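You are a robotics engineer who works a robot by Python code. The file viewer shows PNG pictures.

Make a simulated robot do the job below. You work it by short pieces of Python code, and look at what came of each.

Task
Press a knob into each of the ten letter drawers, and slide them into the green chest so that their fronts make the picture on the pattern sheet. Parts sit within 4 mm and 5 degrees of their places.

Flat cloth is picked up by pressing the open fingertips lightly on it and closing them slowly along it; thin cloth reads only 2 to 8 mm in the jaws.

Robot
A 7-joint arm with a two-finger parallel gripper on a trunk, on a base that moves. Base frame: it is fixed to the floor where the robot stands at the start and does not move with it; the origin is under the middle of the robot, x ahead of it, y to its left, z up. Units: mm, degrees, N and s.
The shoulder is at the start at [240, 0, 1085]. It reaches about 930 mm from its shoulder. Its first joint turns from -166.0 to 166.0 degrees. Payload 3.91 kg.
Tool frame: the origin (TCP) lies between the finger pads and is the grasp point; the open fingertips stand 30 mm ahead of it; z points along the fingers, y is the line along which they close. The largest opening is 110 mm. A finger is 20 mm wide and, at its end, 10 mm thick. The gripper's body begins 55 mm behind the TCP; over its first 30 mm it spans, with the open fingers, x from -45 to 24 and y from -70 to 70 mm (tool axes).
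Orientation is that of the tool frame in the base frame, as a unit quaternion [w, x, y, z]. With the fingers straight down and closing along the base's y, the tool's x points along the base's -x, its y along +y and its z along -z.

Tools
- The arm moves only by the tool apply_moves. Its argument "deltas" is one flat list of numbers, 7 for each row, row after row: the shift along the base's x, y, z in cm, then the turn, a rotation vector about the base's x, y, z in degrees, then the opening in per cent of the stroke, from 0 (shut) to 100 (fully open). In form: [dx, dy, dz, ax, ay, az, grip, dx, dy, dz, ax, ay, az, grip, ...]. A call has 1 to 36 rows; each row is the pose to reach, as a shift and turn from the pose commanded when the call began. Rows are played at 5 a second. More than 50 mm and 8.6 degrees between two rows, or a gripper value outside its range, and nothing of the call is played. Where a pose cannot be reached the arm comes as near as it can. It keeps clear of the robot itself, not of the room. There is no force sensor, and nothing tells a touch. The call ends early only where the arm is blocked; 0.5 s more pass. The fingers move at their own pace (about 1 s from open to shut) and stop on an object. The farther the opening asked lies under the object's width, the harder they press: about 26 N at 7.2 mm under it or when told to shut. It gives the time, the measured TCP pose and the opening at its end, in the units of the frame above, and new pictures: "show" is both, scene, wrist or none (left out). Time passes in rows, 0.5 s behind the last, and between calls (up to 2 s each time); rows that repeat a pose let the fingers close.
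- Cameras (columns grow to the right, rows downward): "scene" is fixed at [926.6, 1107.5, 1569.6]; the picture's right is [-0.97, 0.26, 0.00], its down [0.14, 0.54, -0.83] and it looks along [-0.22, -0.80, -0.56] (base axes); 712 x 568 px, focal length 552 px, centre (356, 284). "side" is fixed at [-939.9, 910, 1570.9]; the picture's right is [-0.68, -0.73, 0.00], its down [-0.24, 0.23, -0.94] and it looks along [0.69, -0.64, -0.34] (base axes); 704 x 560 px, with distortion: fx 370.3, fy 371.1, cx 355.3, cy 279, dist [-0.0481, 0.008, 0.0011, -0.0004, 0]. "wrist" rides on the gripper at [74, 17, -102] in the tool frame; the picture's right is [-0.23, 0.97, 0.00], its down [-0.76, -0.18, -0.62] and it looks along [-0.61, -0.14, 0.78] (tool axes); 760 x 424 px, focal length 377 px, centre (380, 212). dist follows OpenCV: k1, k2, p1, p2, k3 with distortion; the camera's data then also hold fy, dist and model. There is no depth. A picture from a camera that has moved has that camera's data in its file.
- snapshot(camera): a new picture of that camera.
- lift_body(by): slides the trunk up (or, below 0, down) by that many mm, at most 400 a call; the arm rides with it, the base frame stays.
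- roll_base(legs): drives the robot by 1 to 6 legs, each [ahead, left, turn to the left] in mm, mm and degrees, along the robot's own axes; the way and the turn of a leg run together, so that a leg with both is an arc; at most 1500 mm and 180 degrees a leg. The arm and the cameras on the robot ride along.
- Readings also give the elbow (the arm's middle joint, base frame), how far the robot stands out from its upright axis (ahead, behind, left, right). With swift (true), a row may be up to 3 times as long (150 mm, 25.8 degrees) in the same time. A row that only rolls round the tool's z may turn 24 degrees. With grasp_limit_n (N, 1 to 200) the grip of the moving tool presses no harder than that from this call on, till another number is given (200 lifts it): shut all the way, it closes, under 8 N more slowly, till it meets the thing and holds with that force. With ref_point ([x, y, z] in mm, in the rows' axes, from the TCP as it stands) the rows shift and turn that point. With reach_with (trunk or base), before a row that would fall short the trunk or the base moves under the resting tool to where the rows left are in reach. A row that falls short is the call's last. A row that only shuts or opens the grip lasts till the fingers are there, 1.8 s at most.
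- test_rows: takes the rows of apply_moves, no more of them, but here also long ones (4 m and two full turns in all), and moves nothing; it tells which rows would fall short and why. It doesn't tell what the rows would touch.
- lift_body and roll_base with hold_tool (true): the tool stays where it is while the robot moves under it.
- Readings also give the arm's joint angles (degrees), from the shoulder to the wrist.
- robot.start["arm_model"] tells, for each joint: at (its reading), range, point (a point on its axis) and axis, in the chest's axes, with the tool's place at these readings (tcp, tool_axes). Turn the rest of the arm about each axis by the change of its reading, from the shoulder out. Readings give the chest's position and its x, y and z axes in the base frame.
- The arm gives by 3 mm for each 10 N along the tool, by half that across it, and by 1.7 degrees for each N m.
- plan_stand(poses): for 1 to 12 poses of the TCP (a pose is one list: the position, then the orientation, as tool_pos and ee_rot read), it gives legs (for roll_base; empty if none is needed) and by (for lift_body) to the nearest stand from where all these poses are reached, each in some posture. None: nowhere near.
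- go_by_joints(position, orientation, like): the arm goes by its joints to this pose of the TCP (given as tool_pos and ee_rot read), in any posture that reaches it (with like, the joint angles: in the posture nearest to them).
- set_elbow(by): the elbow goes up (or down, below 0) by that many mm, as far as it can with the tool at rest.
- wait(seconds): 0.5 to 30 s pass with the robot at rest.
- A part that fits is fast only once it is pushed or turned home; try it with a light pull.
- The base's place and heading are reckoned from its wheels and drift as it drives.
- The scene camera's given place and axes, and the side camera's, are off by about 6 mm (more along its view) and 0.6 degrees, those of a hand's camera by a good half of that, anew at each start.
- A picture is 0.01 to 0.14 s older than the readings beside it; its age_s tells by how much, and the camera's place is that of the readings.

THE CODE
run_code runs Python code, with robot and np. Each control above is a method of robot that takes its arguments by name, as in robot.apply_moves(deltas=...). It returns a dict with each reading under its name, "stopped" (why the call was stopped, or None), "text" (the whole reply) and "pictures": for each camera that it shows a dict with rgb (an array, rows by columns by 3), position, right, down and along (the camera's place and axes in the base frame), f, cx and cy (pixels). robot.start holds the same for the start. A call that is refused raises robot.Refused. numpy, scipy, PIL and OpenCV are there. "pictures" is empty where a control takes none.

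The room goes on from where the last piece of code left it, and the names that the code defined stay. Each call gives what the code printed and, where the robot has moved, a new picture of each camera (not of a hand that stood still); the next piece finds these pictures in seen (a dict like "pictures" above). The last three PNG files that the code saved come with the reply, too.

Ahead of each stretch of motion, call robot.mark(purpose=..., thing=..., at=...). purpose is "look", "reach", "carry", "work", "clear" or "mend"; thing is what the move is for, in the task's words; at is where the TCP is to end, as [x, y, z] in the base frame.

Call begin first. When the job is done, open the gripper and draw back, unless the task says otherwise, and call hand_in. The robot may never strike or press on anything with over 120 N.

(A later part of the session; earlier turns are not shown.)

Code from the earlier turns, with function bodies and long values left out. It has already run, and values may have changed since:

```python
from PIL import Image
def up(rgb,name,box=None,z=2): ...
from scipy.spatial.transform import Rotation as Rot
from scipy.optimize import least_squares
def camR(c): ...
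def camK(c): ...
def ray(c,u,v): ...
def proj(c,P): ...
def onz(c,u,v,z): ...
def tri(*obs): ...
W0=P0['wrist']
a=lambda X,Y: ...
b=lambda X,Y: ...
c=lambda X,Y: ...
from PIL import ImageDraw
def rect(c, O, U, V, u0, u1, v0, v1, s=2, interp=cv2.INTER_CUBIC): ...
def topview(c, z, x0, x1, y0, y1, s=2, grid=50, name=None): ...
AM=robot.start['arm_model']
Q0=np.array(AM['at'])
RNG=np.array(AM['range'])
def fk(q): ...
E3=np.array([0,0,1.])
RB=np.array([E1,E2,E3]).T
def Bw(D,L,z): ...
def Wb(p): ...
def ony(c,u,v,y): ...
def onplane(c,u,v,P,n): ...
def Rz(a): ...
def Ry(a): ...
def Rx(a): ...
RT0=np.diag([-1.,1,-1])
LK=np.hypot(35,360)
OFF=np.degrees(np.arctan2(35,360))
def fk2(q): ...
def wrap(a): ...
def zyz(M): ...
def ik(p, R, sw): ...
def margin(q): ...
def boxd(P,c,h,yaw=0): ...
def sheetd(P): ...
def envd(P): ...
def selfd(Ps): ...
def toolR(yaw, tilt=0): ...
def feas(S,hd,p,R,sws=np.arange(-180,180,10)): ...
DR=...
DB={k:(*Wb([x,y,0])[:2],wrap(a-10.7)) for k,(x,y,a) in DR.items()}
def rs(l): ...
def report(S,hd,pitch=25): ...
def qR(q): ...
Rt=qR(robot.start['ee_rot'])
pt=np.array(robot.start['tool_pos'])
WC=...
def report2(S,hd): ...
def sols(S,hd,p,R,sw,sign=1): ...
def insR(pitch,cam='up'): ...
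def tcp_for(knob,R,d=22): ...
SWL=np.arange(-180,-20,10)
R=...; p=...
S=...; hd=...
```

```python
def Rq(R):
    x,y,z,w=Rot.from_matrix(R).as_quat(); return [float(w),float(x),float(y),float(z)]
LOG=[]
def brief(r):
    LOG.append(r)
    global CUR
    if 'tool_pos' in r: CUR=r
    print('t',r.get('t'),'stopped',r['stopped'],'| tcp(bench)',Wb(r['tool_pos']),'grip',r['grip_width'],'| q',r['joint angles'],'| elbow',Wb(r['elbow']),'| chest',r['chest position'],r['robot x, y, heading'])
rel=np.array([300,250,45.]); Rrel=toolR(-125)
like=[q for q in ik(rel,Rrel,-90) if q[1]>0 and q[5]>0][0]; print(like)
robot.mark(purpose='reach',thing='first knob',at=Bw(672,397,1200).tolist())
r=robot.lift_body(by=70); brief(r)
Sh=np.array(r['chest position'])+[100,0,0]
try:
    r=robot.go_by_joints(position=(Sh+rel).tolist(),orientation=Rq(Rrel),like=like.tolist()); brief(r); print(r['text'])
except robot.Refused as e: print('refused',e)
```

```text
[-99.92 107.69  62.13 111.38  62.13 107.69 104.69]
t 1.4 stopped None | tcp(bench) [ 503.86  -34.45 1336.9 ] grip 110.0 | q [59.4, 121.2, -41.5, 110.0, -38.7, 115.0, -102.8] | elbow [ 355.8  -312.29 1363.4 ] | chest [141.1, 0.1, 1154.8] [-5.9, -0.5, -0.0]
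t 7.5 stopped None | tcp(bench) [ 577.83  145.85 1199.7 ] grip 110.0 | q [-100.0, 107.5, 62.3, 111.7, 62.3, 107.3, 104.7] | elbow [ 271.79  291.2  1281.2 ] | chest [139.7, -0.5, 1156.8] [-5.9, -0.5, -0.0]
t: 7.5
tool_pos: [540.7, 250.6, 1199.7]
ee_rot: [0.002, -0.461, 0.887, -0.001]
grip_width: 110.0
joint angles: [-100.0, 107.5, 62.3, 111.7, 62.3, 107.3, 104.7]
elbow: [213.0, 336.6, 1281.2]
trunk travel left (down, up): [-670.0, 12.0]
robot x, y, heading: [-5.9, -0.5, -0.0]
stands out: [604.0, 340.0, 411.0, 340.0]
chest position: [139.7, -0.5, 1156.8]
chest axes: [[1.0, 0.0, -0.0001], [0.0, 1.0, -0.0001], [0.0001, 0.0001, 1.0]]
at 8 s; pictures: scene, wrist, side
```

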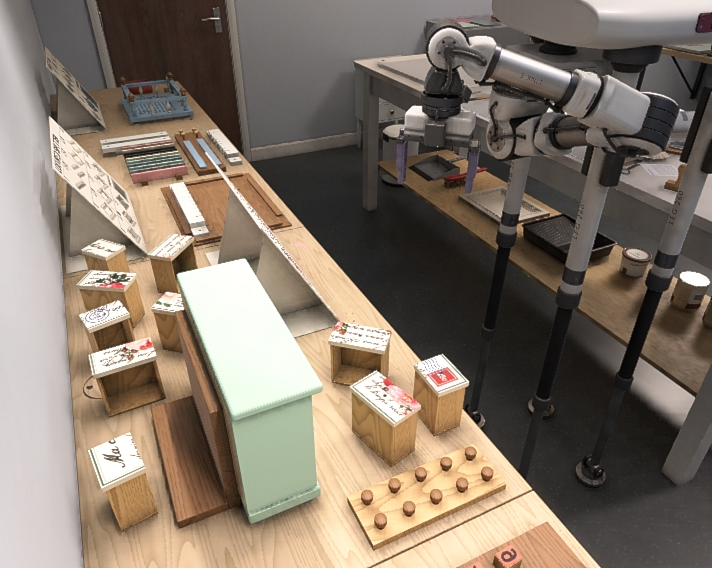

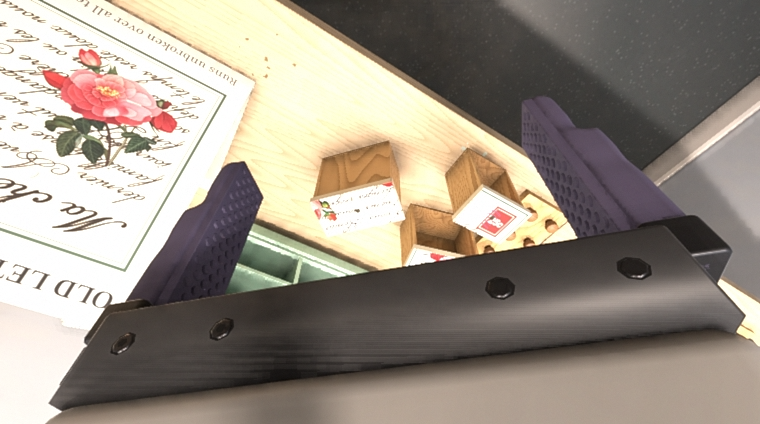

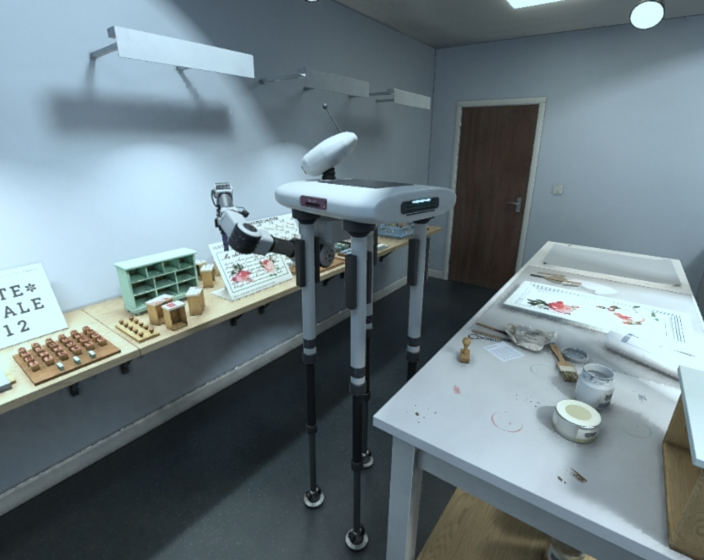

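```python
def camtool(c,r):
    Rt=qR(r['ee_rot']); return Rt.T@(np.array(c['position'])-r['tool_pos']), camR(c)@Rt
W1=seen['wrist']; print(camtool(W1,CUR)); print(camtool(W0,robot.start))
VIEWS={'v0':(W0,robot.start),'v1':(W1,CUR)}
CMD=(Sh+rel,Rrel.copy())   # commanded pose, base frame
def emu(S,hd,poses,grip=40):
    # poses in the bench frame as if the shoulder stood at S with heading hd
    Shn=np.array(CUR['chest position'])+np.array(CUR['chest axes'][0])*100; Rh=Rz(CUR['robot x, y, heading'][2])@Rz(-hd)
    d=[]
    for p,R in poses:
        pw=Shn+Rh@(np.array(p,float)-S); Rw=Rh@R
        d+=[*((pw-CMD[0])/10),*np.degrees(Rot.from_matrix(Rw@CMD[1].T).as_rotvec()),grip]
    return robot.test_rows(deltas=[float(x) for x in d])['text']
SA=np.array([570,20,1156.]);Rk=toolR(-90)
for k,(D,L,a) in DB.items():
    zt=1160 if D>950 else 1060
    poses=[((710,483,1000),Rk),((710,483,900),Rk),((710,483,1060),Rk),((800,400,zt),Rk),((D,L,zt-30),Rk),((D,L,990),Rk),((D,L,zt-30),Rk),((800,400,zt),Rk),((890,525,1060),Rk),((890,525,900),Rk)]
    print(k,emu(SA,35,poses))
up(W1['rgb'],'a.png',None,2)
```

```text
(array([  75.3 ,   15.37, -100.85]), array([[-0.23,  0.97,  0.  ],
       [-0.76, -0.18, -0.62],
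       [-0.61, -0.14,  0.78]]))
(array([  72.2,   15.2, -101.8]), array([[-0.23,  0.97, -0.  ],
       [-0.76, -0.18, -0.62],
       [-0.61, -0.14,  0.78]]))
T1 every row is in reach
T2 every row is in reach
T3 every row is in reach
T4 every row is in reach
M1 every row is in reach
M2 every row is in reach
M3 every row is in reach
B1 every row is in reach
B2 every row is in reach
B3 every row is in reach
at 8 s; pictures: scene, wrist, side, a.png
```

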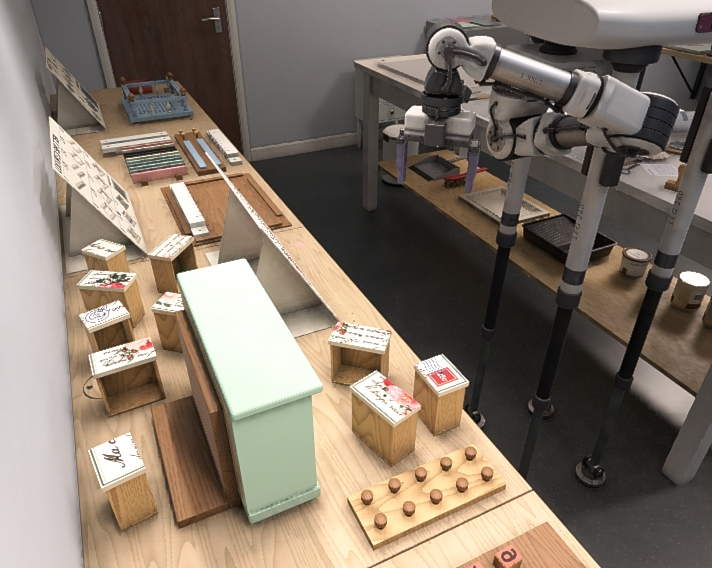

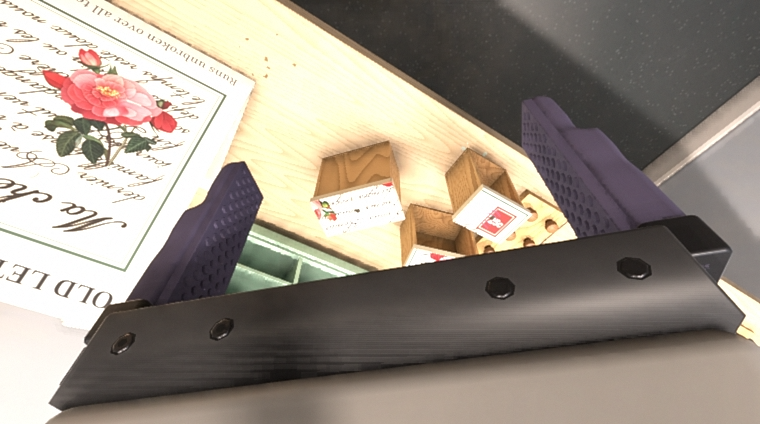

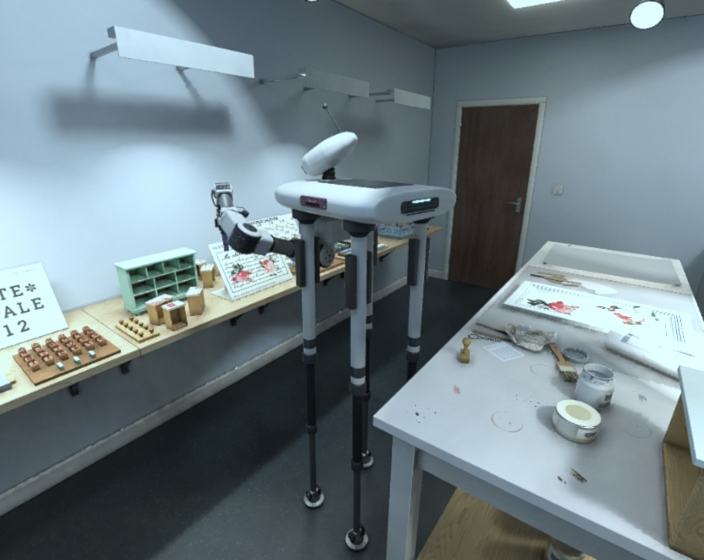

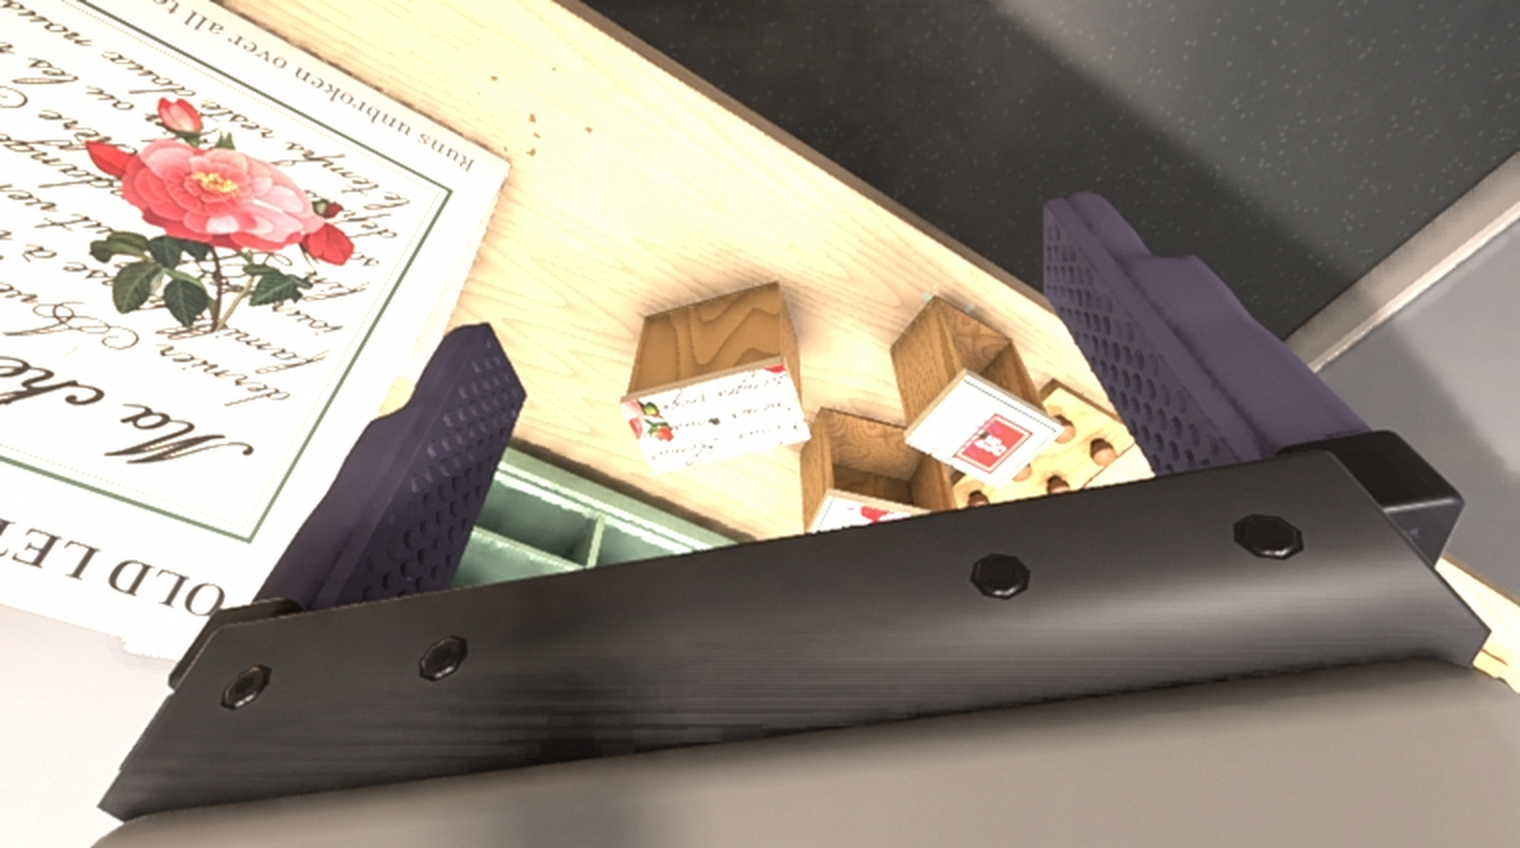

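```python
def leg_to(S,hd):
    c=Bw(S[0]-246*np.cos(np.radians(hd)),S[1]-246*np.sin(np.radians(hd)),0)
    x,y,h=CUR['robot x, y, heading']; th=hd+10.7-h
    d=Rz(-h)@(c-[x,y,0]); t=np.radians(th)
    v=Rz(-th/2)@d/(np.sinc(t/2/np.pi))
    return [float(v[0]),float(v[1]),float(th)],c
lg,c=leg_to(SA,35); print(lg,c)
robot.mark(purpose='reach',thing='first knob',at=Bw(672,397,1200).tolist())
r=robot.roll_base(legs=[lg]); brief(r); print(r['text'])
```

```text
[349.57047609869625, -203.11544467920555, 45.7] [384.57 -50.58   0.  ]
t 10.4 stopped None | tcp(bench) [ 657.87  399.3  1200.  ] grip 110.0 | q [-100.0, 107.5, 62.3, 111.6, 62.4, 107.3, 104.7] | elbow [ 340.2   283.77 1279.1 ] | chest [470.0, 53.6, 1156.0] [371.6, -53.0, 45.7]
t: 10.4
tool_pos: [572.3, 514.5, 1200.0]
ee_rot: [-0.002, 0.769, -0.64, 0.0]
grip_width: 110.0
joint angles: [-100.0, 107.5, 62.3, 111.6, 62.4, 107.3, 104.7]
elbow: [281.6, 342.0, 1279.1]
trunk travel left (down, up): [-671.0, 11.0]
robot x, y, heading: [371.6, -53.0, 45.7]
stands out: [605.0, 340.0, 411.0, 340.0]
chest position: [470.0, 53.6, 1156.0]
chest axes: [[0.7005, 0.7137, -0.0002], [-0.7137, 0.7005, -0.0002], [0.0, 0.0003, 1.0]]
at 10 s; pictures: scene, wrist, side
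```

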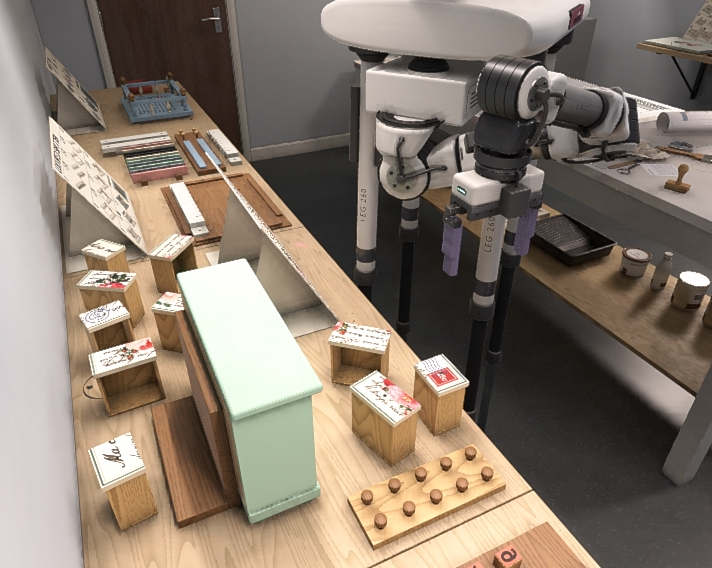

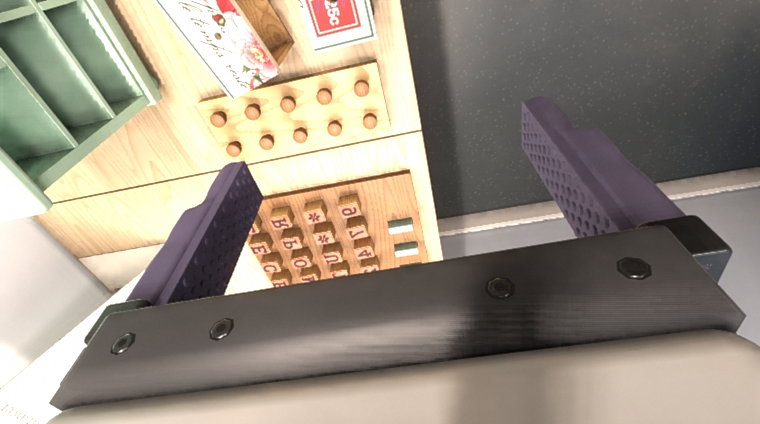

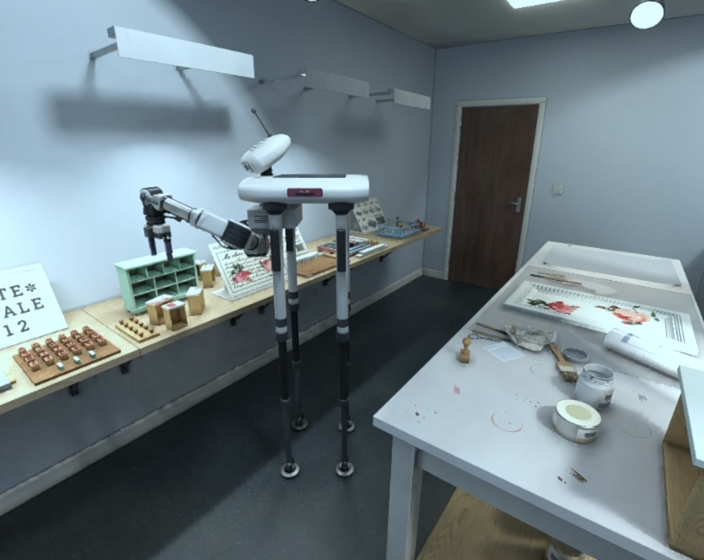

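```python
from scipy.spatial.transform import Slerp
W2=seen['wrist']; VIEWS['v2']=(W2,CUR)
up(W2['rgb'],'a.png',(0,0,440,230),3.5)
# commanded pose (bench frame), tracked by the sum of the deltas
class St: pass
G=St()
G.p=Wb(CUR['tool_pos']); G.R=RB.T@qR(CUR['ee_rot']); 
yaw=np.degrees(np.arctan2(G.R[1,0],G.R[0,0])); print(G.p,yaw)
G.R=toolR(-125+45.6-10.7); G.g=100.
x,y,h=CUR['robot x, y, heading']
print('from odometry',Wb(np.array([x,y,0])+Rz(45.6)@(Sh+rel-[-5.9,-0.5,0])))
RC0=camtool(W0,robot.start)[1]; print(np.round(RC0,4)); print(np.round(camtool(W1,VIEWS['v1'][1])[1],4)); print(np.round(camtool(W2,CUR)[1],4),camtool(W2,CUR)[0])
def rinterp(Ra,Rb,t): return Rot.from_rotvec(t*Rot.from_matrix(Rb@Ra.T).as_rotvec()).as_matrix()@Ra
def pmix(A,B,t): return (A[0]+(B[0]-A[0])*t, rinterp(A[1],B[1],t), A[2]+(B[2]-A[2])*t)
def ang(Ra,Rb): return np.degrees(np.linalg.norm(Rot.from_matrix(Rb@Ra.T).as_rotvec()))
def pdist(A,B): return max(np.linalg.norm(B[0]-A[0]),ang(A[1],B[1])*5.6,1e-6)
def plan(wps,vmax=44,acc=16,v0=8,v1=4,start=None):
    # wps: (p,R,grip,blend); None keeps the value
    P=[start or (G.p.copy(),G.R.copy(),G.g)];bl=[0]
    for w in wps:
        w=list(w)+[None]*(4-len(w))
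        P.append((P[-1][0] if w[0] is None else np.array(w[0],float),P[-1][1] if w[1] is None else w[1],P[-1][2] if w[2] is None else float(w[2]))); bl.append(60 if w[3] is None else w[3])
    dense=[P[0]]
    def line(A,B):
        n=max(2,int(pdist(A,B)/2)); return [pmix(A,B,t) for t in np.linspace(0,1,n+1)[1:]]
    for i in range(1,len(P)-1):
        la,lb=pdist(P[i-1],P[i]),pdist(P[i],P[i+1])
        A=pmix(P[i],P[i-1],min(bl[i]/la,.5 if i>1 else .9)); B=pmix(P[i],P[i+1],min(bl[i]/lb,.5 if i<len(P)-2 else .9))
        dense+=line(dense[-1],A)
        dense+=[pmix(pmix(A,P[i],t),pmix(P[i],B,t),t) for t in np.linspace(0,1,41)[1:]]
    dense+=line(dense[-1],P[-1])
    s=np.r_[0,np.cumsum([pdist(a,b) for a,b in zip(dense,dense[1:])])]
    for n in range(1,300):
        k=np.arange(n); st=np.minimum(vmax,np.minimum(v0+acc*k,v1+acc*.7*(n-1-k)))
        if st.sum()>=s[-1]: break
    ss=np.cumsum(st)*s[-1]/st.sum(); rows=[]
    for x in ss:
        j=min(max(np.searchsorted(s,x),1),len(s)-1); rows.append(pmix(dense[j-1],dense[j],min(1,(x-s[j-1])/(s[j]-s[j-1]))))
    rows[-1]=P[-1]
    return rows
def deltas(rows,base=None):
    p0,R0=base or (G.p,G.R); d=[]
    for p,R,g in rows: d+=[*(RB@(p-p0)/10),*(RB@np.degrees(Rot.from_matrix(R@R0.T).as_rotvec())),min(100,max(0,g))]
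    return [float(x) for x in d]
def boxpts(lo,hi,st=12):
    ax=[np.linspace(a,b,max(2,int(np.ceil((b-a)/st))+1)) for a,b in zip(lo,hi)]
    Pp=np.stack(np.meshgrid(*ax,indexing='ij'),-1).reshape(-1,3)
    return Pp[np.any((Pp==lo)|(Pp==hi),axis=1)]
def cylpts(r,z0,z1):
    return np.array([[r*np.cos(a),r*np.sin(a),z] for a in np.radians(np.arange(0,360,20)) for z in np.linspace(z0,z1,8)])
HBODY=np.vstack([boxpts([-24,-52,-100],[24,52,-55]),boxpts([-46,-25,-90],[-24,25,-53]),boxpts([60,-5,-125],[92,39,-92]),cylpts(38,-160,-100),cylpts(50,-250,-160)])
def handpts(g):
    o=g*.55
    return np.vstack([HBODY]+[boxpts([-10,min(s*o,s*(o+w)),z0],[10,max(s*o,s*(o+w)),z1],8) for s in (1,-1) for w,z0,z1 in ((10,8,30),(16,-55,8))])
ZT=849.; ZF=954.
SIZE={k:((57,77) if k[0]=='T' else (57,104)) for k in DB}
STAND={k:list(v) for k,v in DB.items()}; KNOBBED=set()
def scened(P,skip=()):
    o={'table':boxd(P,[960,0,ZT-20],[308,2000,20]),'chest':boxd(P,[993,278,967],[58,175,118]),'sheet':sheetd(P),'wall':1263-P[...,0],'bookend':boxd(P,[1065,275,950],[8,122,100]),
       'sheet2':boxd(P,[1165,-610,1030],[100,205,185]),'tray':boxd(P,[800,504,866],[113,42,17])}
    for k,(D,L,a) in STAND.items():
        o[k]=boxd(P,[D,L,(ZT+ZF)/2],[SIZE[k][0]/2,SIZE[k][1]/2,(ZF-ZT)/2],a)
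        if k in KNOBBED: o[k]=np.minimum(o[k],boxd(P,[D,L,ZF+10],[9,9,11]))
    return {k:v.min() for k,v in o.items() if k not in skip}
def check(rows,held=None,skip=(),lim=25):
    best={}
    prev=(G.p,G.R,G.g)
    for i,row in enumerate(rows):
        for t in (.5,1):
            p,R,g=pmix(prev,row,t); H=handpts(max(g,17))
            if held is not None: H=np.vstack([H,held])
            for k,v in scened(H@R.T+p,skip).items():
                if v<best.get(k,(lim,0))[0]: best[k]=(round(float(v)),i)
        prev=row
    return best
HIST=[]
def run(rows,show=None,test=True,**kw):
    r=None
    chunks=[rows] if len(rows)<=36 else [rows[:len(rows)//2],rows[len(rows)//2:]]
    for ci,ch in enumerate(chunks):
        d=deltas(ch)
        if test:
            t=robot.test_rows(deltas=d)['text']
            if 'every row' not in t: raise RuntimeError(t)
        a=dict(deltas=d,**kw)
        if show and ci==len(chunks)-1: a['show']=show
        r=robot.apply_moves(**a); G.p,G.R,G.g=ch[-1][0].copy(),ch[-1][1].copy(),ch[-1][2]
        LOG.append(r); globals()['CUR']=r
        e=Wb(r['tool_pos'])-G.p; er=np.degrees(Rot.from_matrix(RB.T@qR(r['ee_rot'])@G.R.T).as_rotvec())
        HIST.append((G.p.copy(),G.R.copy(),e,er))
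        print(f"t {r['t']} n {len(ch)} stopped {r['stopped']} cmd {G.p} err {e} rot {er} grip {r['grip_width']} elbow {Wb(r['elbow']).round()} sz {r['chest position'][2]} q {np.round(r['joint angles']).astype(int).tolist()}")
        if r['stopped']: print(r['text']); raise RuntimeError('stopped')
    return r
CAM=St(); CAM.p=np.array([74,17,-102.]); U,_,V=np.linalg.svd(RC0); CAM.R=U@V; CAM.f=376.7
def wcam(rgb,p,R):
    M=CAM.R@R.T
    return {'rgb':rgb,'position':p+R@CAM.p,'right':M[0],'down':M[1],'along':M[2],'f':CAM.f,'cx':380.,'cy':212.}
c2=wcam(W2['rgb'],G.p,G.R)
for uv in [(218.5,119.5),(252.5,112),(288,104.5),(324.5,96),(362,88),(234.5,149),(266.5,142),(300,135),(334.5,128),(370,121)]: print(onz(c2,*uv,880))
```

```text
[ 657.87  399.3  1200.  ] -90.23759251866426
from odometry [ 660.54  397.42 1199.8 ]
[[-0.23  0.97 -0.  ]
 [-0.76 -0.18 -0.62]
 [-0.61 -0.14  0.78]]
[[-0.23  0.97  0.  ]
 [-0.76 -0.18 -0.62]
 [-0.61 -0.14  0.78]]
[[-0.23  0.97  0.  ]
 [-0.76 -0.18 -0.62]
 [-0.61 -0.14  0.78]] [ 74.4   17.24 -99.84]
[873.15 470.38 880.  ]
[829.41 470.91 880.  ]
[785.1  471.82 880.  ]
[740.41 471.85 880.  ]
[696.04 472.7  880.  ]
[872.92 511.36 880.  ]
[829.53 511.43 880.  ]
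[785.43 511.92 880.  ]
[741.26 512.68 880.  ]
[697.01 513.69 880.  ]
at 10 s; pictures: a.png
```

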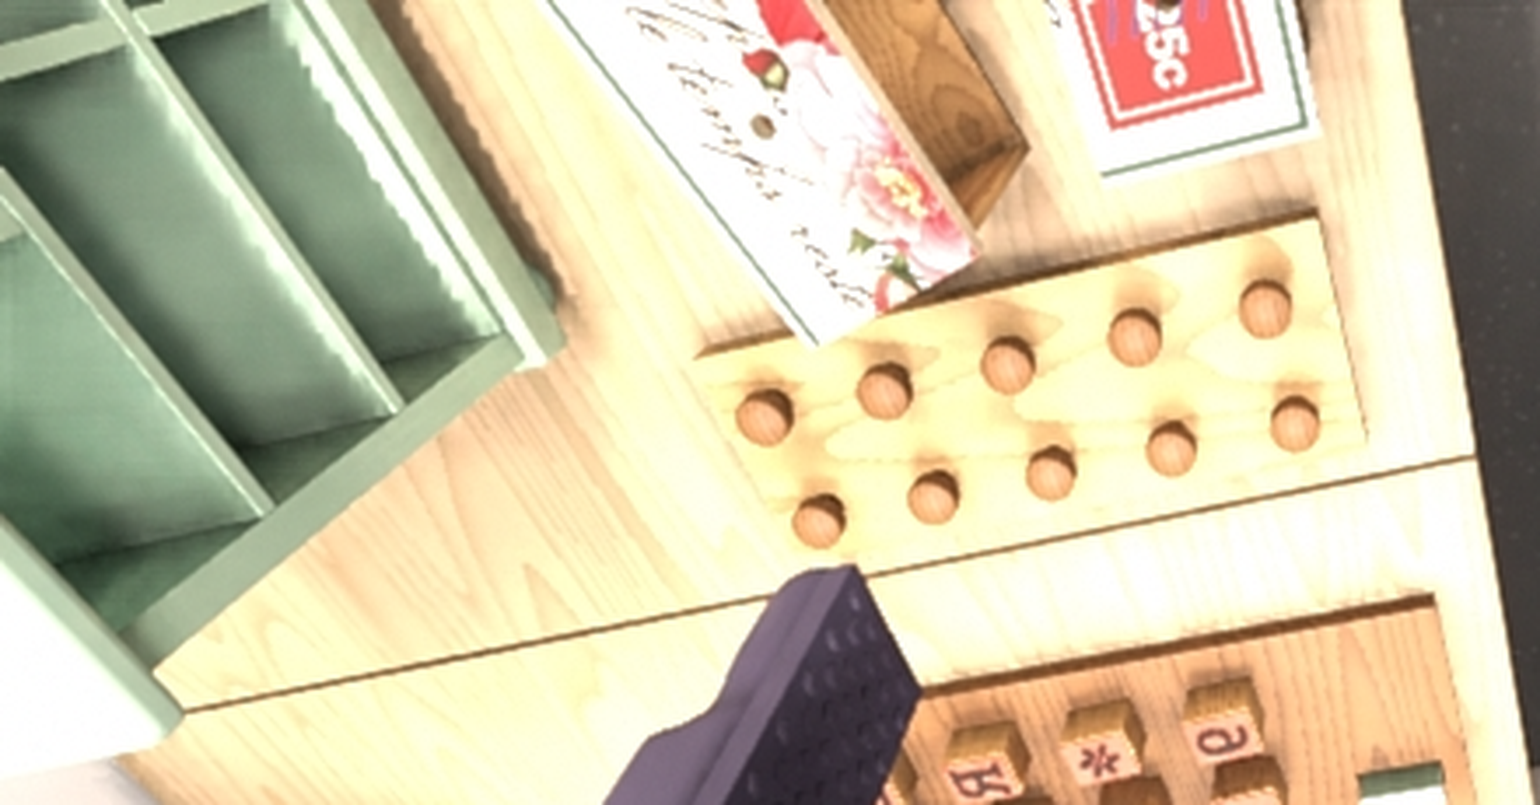

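```python
OFFS=np.array([-14,-10,0.])
_scened=scened
def scened(P,skip=()): return _scened(P-OFFS,skip)
G.p=(G.p+np.array([660.54,397.42,1199.8]))/2
RK=toolR(-90)
WV={'v2':dict(rgb=W2['rgb'],p=G.p.copy(),R=G.R.copy(),g=110)}
def keep(name,r):
    WV[name]=dict(rgb=r['pictures']['wrist']['rgb'],p=G.p.copy(),R=G.R.copy(),g=r['grip_width'],r=r); return WV[name]
def wc(name): v=WV[name]; return wcam(v['rgb'],v['p'],v['R'])
rows=plan([((697,472,1040),RK,36),((697,472,960),RK,33)])
print(check(rows))
robot.mark(purpose='reach',thing='first knob',at=Bw(697,472,899).tolist())
r=run(rows,show='wrist'); keep('k1h',r)
up(WV['k1h']['rgb'],'a.png',None,2)
```

```text
{}
t 13.1 n 10 stopped None cmd [697. 472. 960.] err [ 1.05 -1.22 -0.8 ] rot [ 0.15 -0.18 -0.24] grip 36.5 elbow [ 364.  329. 1172.] sz 1156.1 q [-92, 92, 90, 110, 88, 88, 108]
at 13 s; pictures: scene, wrist, side, a.png
```

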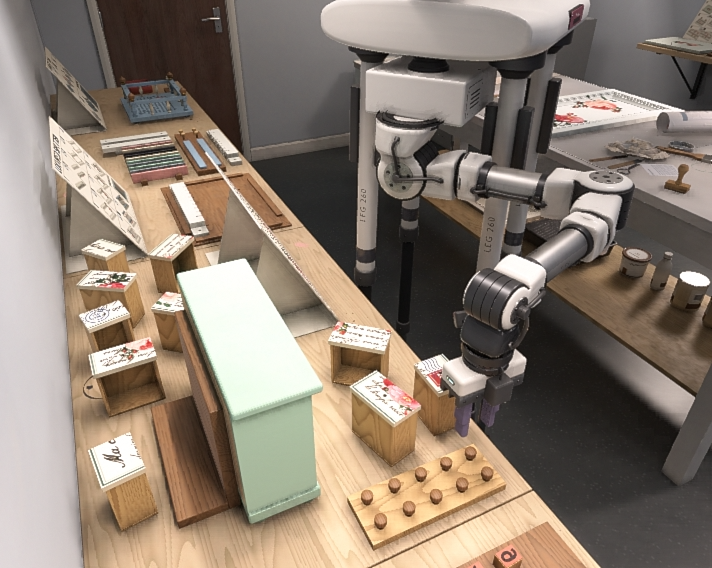

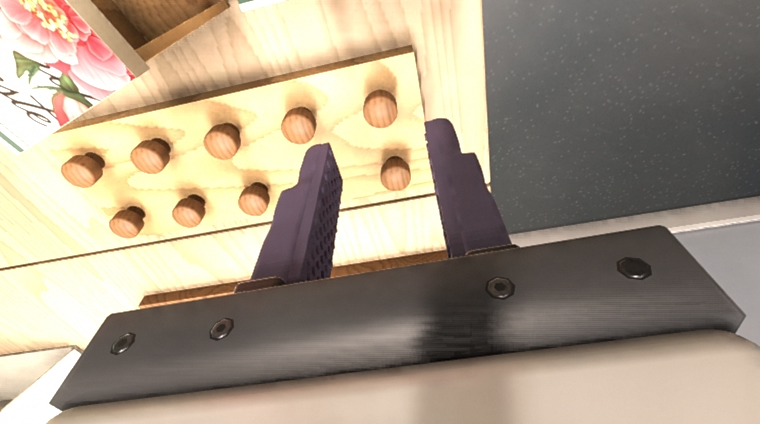

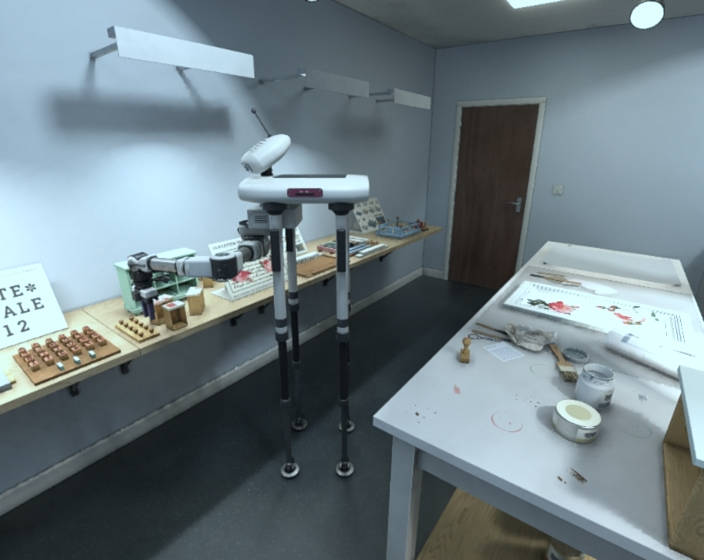

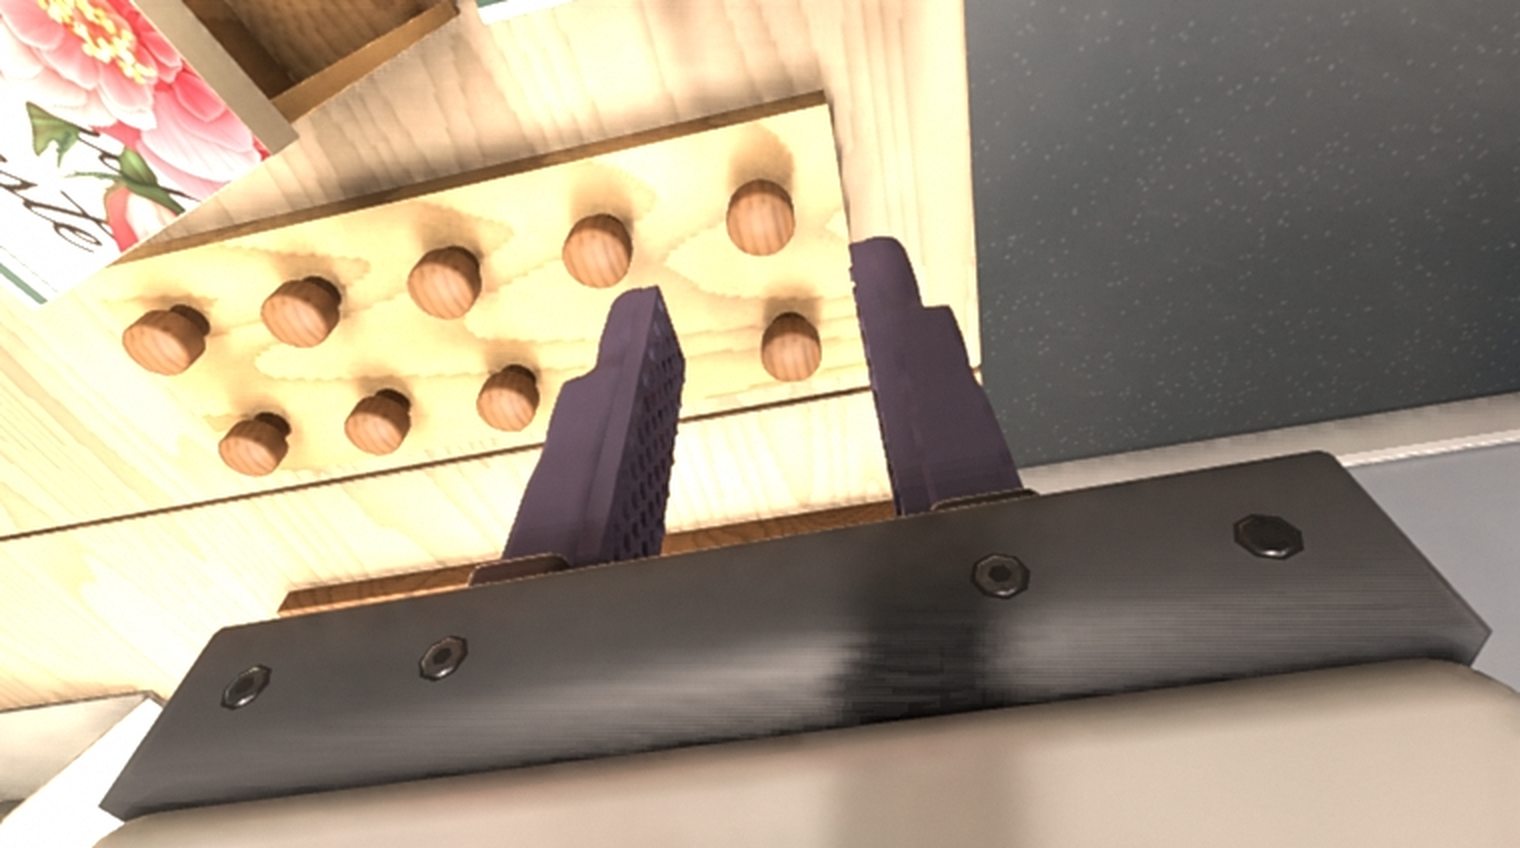

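```python
def zoom(rgb,box,z,name=None,pts=None,lines=None,tick=10,gamma=1):
    im=Image.fromarray((255*(np.asarray(rgb)/255.)**gamma).astype(np.uint8)).crop(box); im=im.resize((int(im.width*z),int(im.height*z)),Image.BICUBIC); d=ImageDraw.Draw(im)
    f=lambda p:((p[0]-box[0])*z,(p[1]-box[1])*z)
    if tick:
        for u in range(-(-box[0]//tick)*tick,box[2],tick): X=(u-box[0])*z; d.line([(X,0),(X,6)],fill=(0,0,255)); d.text((X+2,6),str(u),fill=(0,0,255))
        for v in range(-(-box[1]//tick)*tick,box[3],tick): Y=(v-box[1])*z; d.line([(0,Y),(6,Y)],fill=(0,0,255)); d.text((8,Y-5),str(v),fill=(0,0,255))
    for p in (pts if pts is not None else []):
        X,Y=f(p); d.line([(X-5,Y),(X+5,Y)],fill=(0,200,255)); d.line([(X,Y-5),(X,Y+5)],fill=(0,200,255))
    for l in (lines or []): d.line([f(p) for p in l],fill=(0,160,255))
    if name: im.save(name)
    return im
def sheet(ims,name,cols=None):
    cols=cols or len(ims); w=max(i.width for i in ims);h=max(i.height for i in ims); o=Image.new('RGB',(w*cols,h*(-(-len(ims)//cols))))
    for k,i in enumerate(ims): o.paste(i,(w*(k%cols),h*(k//cols)))
    o.save(name)
I=WV['k1h']['rgb']
zoom(I,(270,75,470,205),8,'a.png')
zoom(I,(50,110,280,245),7,'b.png')
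sheet([zoom(W2['rgb'],(215,150,275,210),12,gamma=.6),zoom(W2['rgb'],(505,90,565,150),12,gamma=.6)],'c.png')
```

```text
at 13 s; pictures: a.png, b.png, c.png
```

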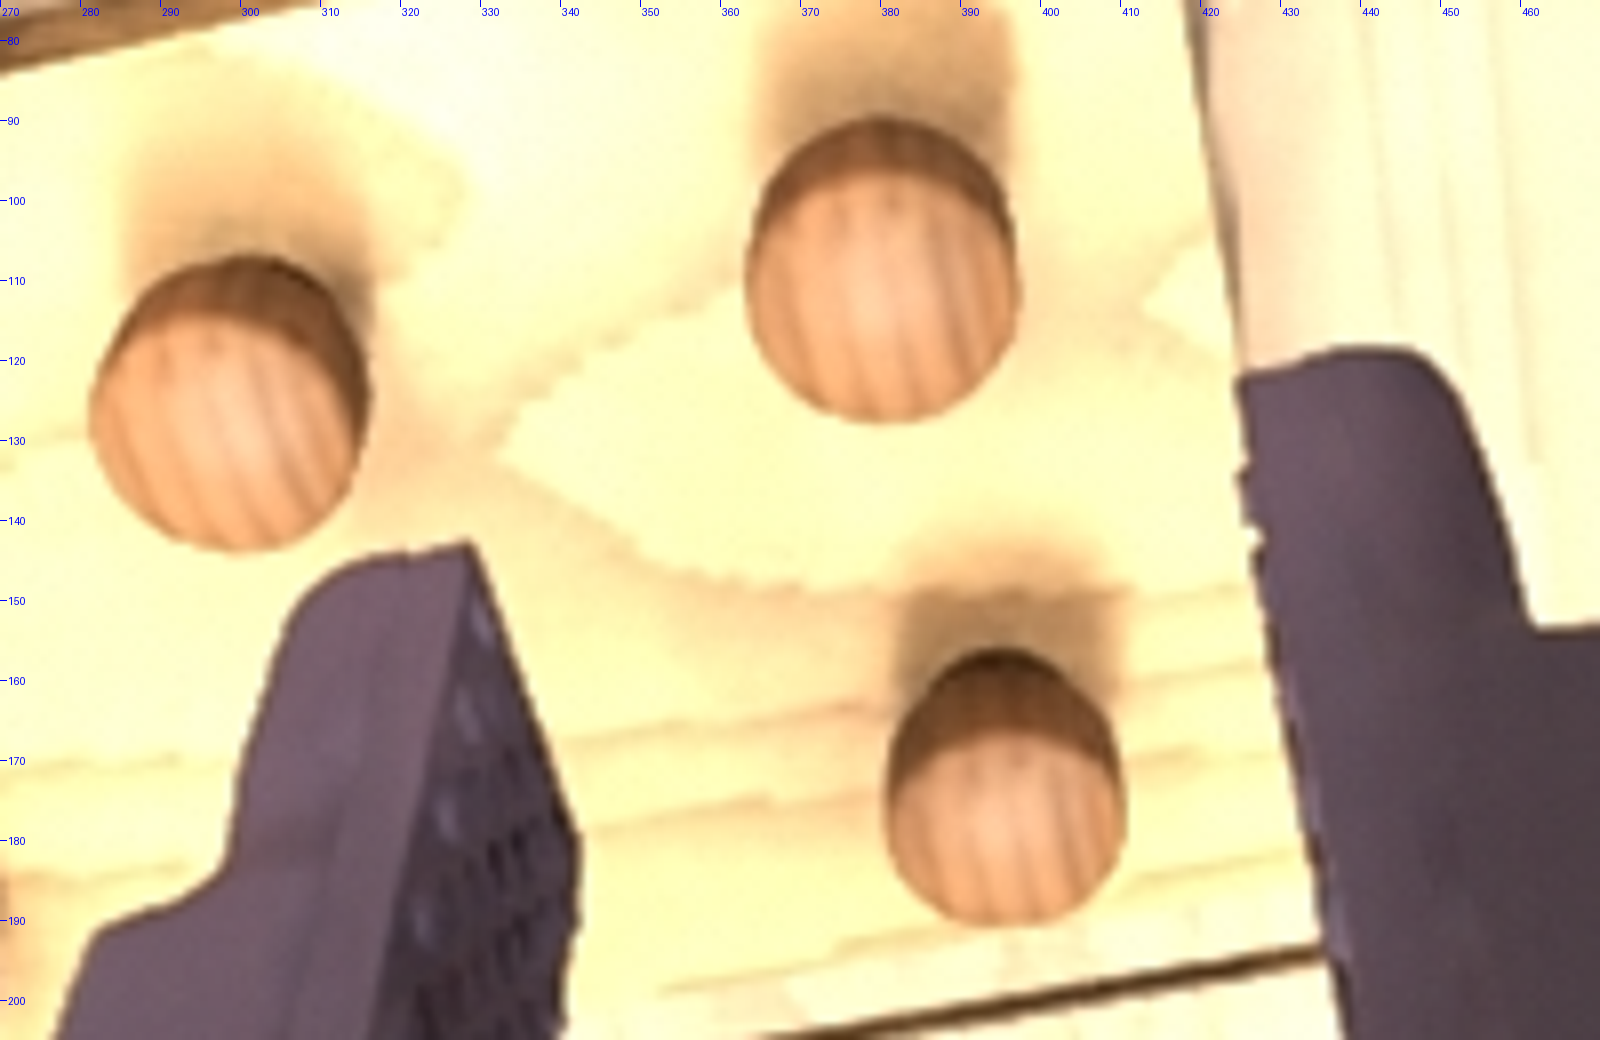

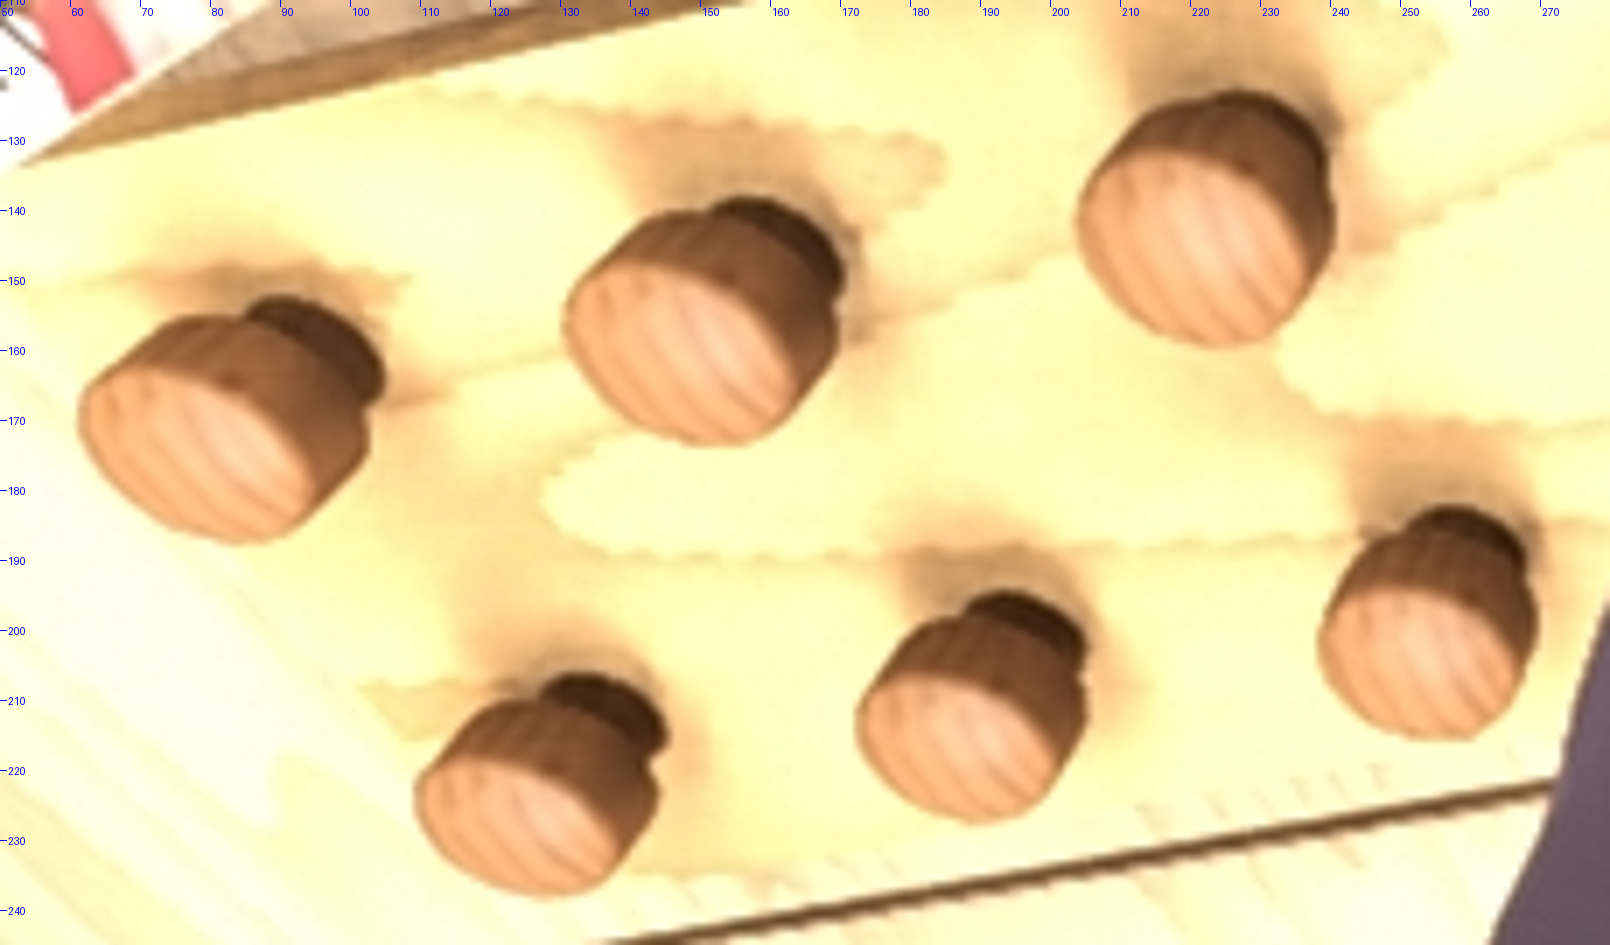

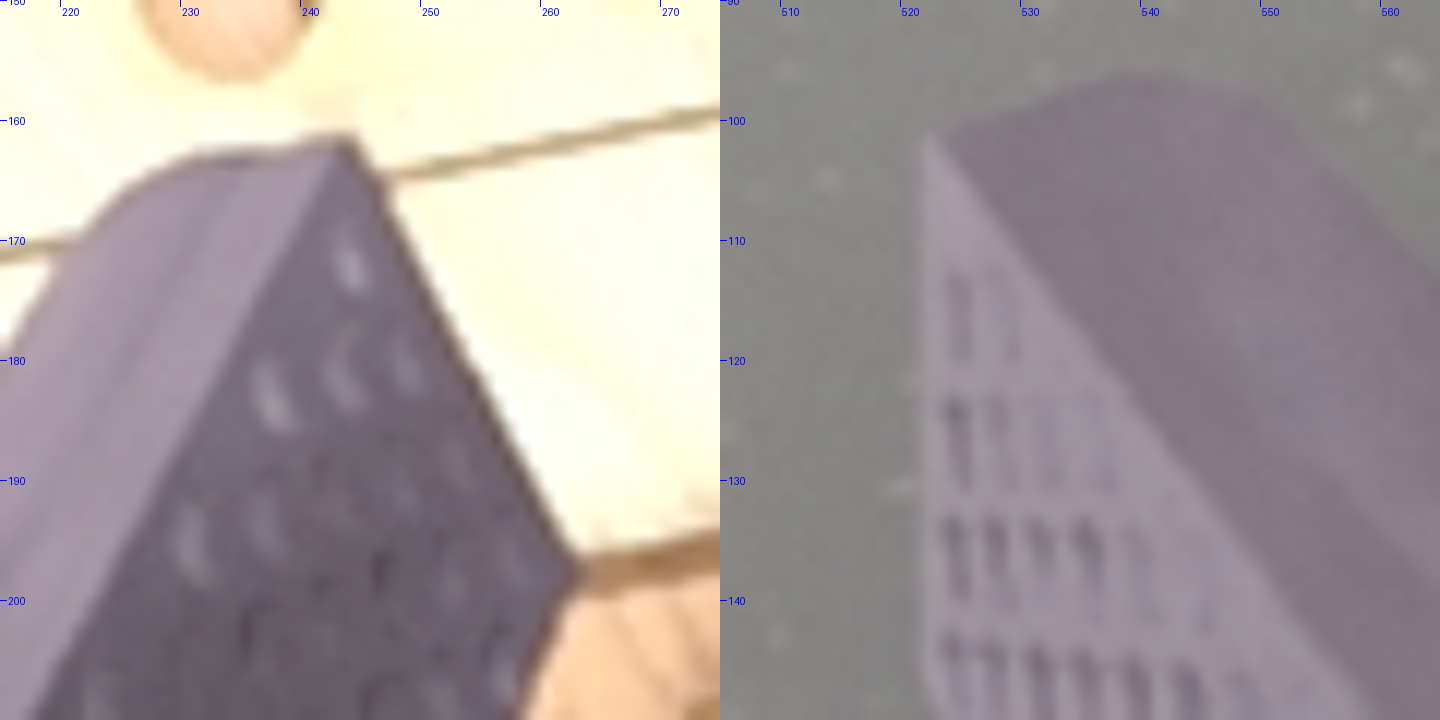

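```python
np.set_printoptions(precision=2,suppress=True,linewidth=170)
FOBS=[(110,-1,1,(244.5,160.7)),(110,-1,-1,(263.3,197.8)),(110,1,1,(521.8,100.8)),(110,1,-1,(522.0,146.0)),(36.3,-1,1,(328.8,142.3)),(36.3,-1,-1,(342.9,180.0)),(36.3,1,1,(424.3,121.5))]
CR0=CAM.R.copy()
def setcam(x): CAM.p=np.array(x[:3]); CAM.R=CR0@Rot.from_rotvec(np.radians(x[3:6])).as_matrix().T
def fres(x):
    setcam(x); c=wcam(None,np.zeros(3),np.eye(3))
    r=[(proj(c,[sx*x[6]/2,sy*(g/2+x[7]),30])-uv)/.4 for g,sy,sx,uv in FOBS]
    return np.r_[np.ravel(r),(x[:3]-[74,17,-102])/3,x[3:6]/.35,x[7]/.5]
s=least_squares(fres,[74,17,-102,0,0,0,19,0]); print(s.x,fres(s.x)*.4)
setcam(s.x)
KA={(0,0):(380.4,112.2),(1,0):(297.9,129.2),(2,0):(220,145.6),(3,0):(147,160.4),(4,0):(78,174.9),(0,1):(395.7,178.6),(2,1):(252.5,204.9),(3,1):(186.5,216.9),(4,1):(123.9,228.2)}
KB={k:np.array(v)/3.5 for k,v in {(4,0):(762,422),(3,0):(882,395),(2,0):(1006,369),(1,0):(1134,341),(0,0):(1265,312),(4,1):(818,525),(3,1):(932,501),(2,1):(1050,477),(1,1):(1171,452),(0,1):(1295,428)}.items()}
for k in KA: print(k,tri((wc('k1h'),*KA[k]),(wc('v2'),*KB[k])), onz(wc('k1h'),*KA[k],880))
```

```text
[  75.11   16.73 -105.52   -0.11    0.03    0.07   19.21    1.04] [-0.33 -0.15  0.14 -0.79  0.17 -0.07 -0.06 -0.46  0.34 -0.05  0.03  1.18 -0.28  0.32  0.15 -0.04 -0.47 -0.12  0.03  0.08  0.83]
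(0, 0) (array([693.99, 459.74, 917.54]), [0.6, 0.6]) [698.14 476.06 880.  ]
(1, 0) (array([739.19, 468.22, 894.11]), [1.3, 1.3]) [743.3  475.31 880.  ]
(2, 0) (array([786.57, 471.56, 883.87]), [1.5, 1.5]) [788.61 474.76 880.  ]
(3, 0) (array([831.88, 471.42, 881.73]), [1.7, 1.7]) [833.36 473.88 880.  ]
(4, 0) (array([876.63, 471.08, 881.29]), [1.6, 1.6]) [878.24 473.31 880.  ]
(0, 1) (array([696.71, 506.4 , 897.96]), [0.2, 0.2]) [698.73 518.22 880.  ]
(2, 1) (array([783.76, 509.07, 890.28]), [1.4, 1.4]) [788.98 516.92 880.  ]
(3, 1) (array([829.49, 510.69, 885.91]), [1.7, 1.7]) [833.85 516.19 880.  ]
(4, 1) (array([874.7 , 511.22, 883.74]), [1.7, 1.7]) [878.49 515.4  880.  ]
at 13 s; pictures: none, as the robot has not moved
```

```python
from scipy.ndimage import map_coordinates, gaussian_filter
def circ(c,P,r,ax=E3,n=48):
    ax=np.array(ax,float); u=np.cross(ax,[1,0,0] if abs(ax[0])<.9 else [0,1,0]); u/=np.linalg.norm(u); v=np.cross(ax,u); a=np.linspace(0,2*np.pi,n+1)[:,None]
    return proj(c,np.array(P)+r*(u*np.cos(a)+v*np.sin(a)))
c=wc('k1h')
# outline points of head-bottom and foot circles (read off the enlarged picture)
f=lambda X,Y:(50+X/7,110+Y/7)
obs={(4,0):dict(top=[f(79,420),f(100,380),f(150,366),f(230,395),f(290,455),f(311,505),f(245,543),f(170,525),f(110,478)],hb=[f(175,322),f(210,315),f(250,318),f(310,348),f(355,395),f(370,440)],ft=[f(255,303),f(285,297),f(330,308),f(370,345),f(385,380)]),
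     (4,1):dict(top=[f(415,800),f(440,765),f(480,759),f(550,785),f(605,835),f(618,868),f(545,898),f(480,880),f(435,845)],hb=[f(490,705),f(520,698),f(580,715),f(635,752),f(659,795)],ft=[f(550,680),f(585,673),f(630,686),f(660,715),f(667,740)]),
     (3,1):dict(top=[f(856,725),f(880,685),f(930,674),f(1000,695),f(1045,740),f(1056,775),f(980,823),f(915,805),f(870,765)],hb=[f(925,625),f(960,616),f(1020,628),f(1065,662),f(1087,705)],ft=[f(975,600),f(1010,592),f(1055,605),f(1082,635)])}
def res(x):
    rt,hh,H,rf=x[:4]; o=[]
    for i,(k,v) in enumerate(obs.items()):
        C=x[4+2*i:6+2*i]
        for nm,z,r in (('top',881,rt),('hb',881-hh,rt),('ft',881-H,rf)):
            o+=[np.linalg.norm(onz(c,*uv,z)[:2]-C)-r for uv in v[nm]]
    return np.array(o)
s=least_squares(res,[9,8,17,6,877,473,877,515,833,516]); print(s.x,np.std(s.fun))
# tray corners in two views
print(tri((c,414,52.5),(wc('v2'),1318/3.5,222/3.5)))
for z in (858,861,864): print(z,onz(c,414.5,52,z),onz(c,412,45,z-12))
```

```text
[  8.51   8.7   16.54   5.74 877.48 473.14 878.06 515.08 833.14 515.73] 0.2021355551722631
(array([675.76, 453.54, 867.2 ]), [0.9, 0.9])
858 [675.2  457.01 858.  ] [675.61 456.54 846.  ]
861 [675.27 456.14 861.  ] [675.68 455.72 849.  ]
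864 [675.35 455.27 864.  ] [675.74 454.91 852.  ]
at 13 s; pictures: none, as the robot has not moved
```

```python
k=onz(wc('k1h'),*KA[(0,0)],881); print(k)
rows=plan([((k[0],k[1],935),RK,33),((k[0],k[1],901),RK,33)],vmax=25); print(check(rows,skip=('tray',)))
r=run(rows,show='wrist'); keep('k1d',r)
def knoblines(c,P,ax=E3):
    P=np.array(P);ax=np.array(ax,float)
    return [circ(c,P,8.5,ax),circ(c,P-8.7*ax,8.5,ax),circ(c,P-16.5*ax,5.7,ax)]
c=wc('k1d'); zoom(c['rgb'],(220,90,480,270),6,'a.png',lines=knoblines(c,k)+knoblines(c,onz(wc('k1h'),*KA[(0,1)],881))+knoblines(c,onz(wc('k1h'),*KA[(1,0)],881)))
```

```text
[698.04 475.64 881.  ]
{'table': (22, 4)}
t 14.7 n 5 stopped None cmd [698.04 475.64 901.  ] err [-1.7   0.66 -0.4 ] rot [ 0.15 -0.18 -0.24] grip 36.5 elbow [ 367.  333. 1142.] sz 1156.1 q [-92, 88, 96, 108, 94, 84, 108]
at 15 s; pictures: scene, wrist, side, a.png
```

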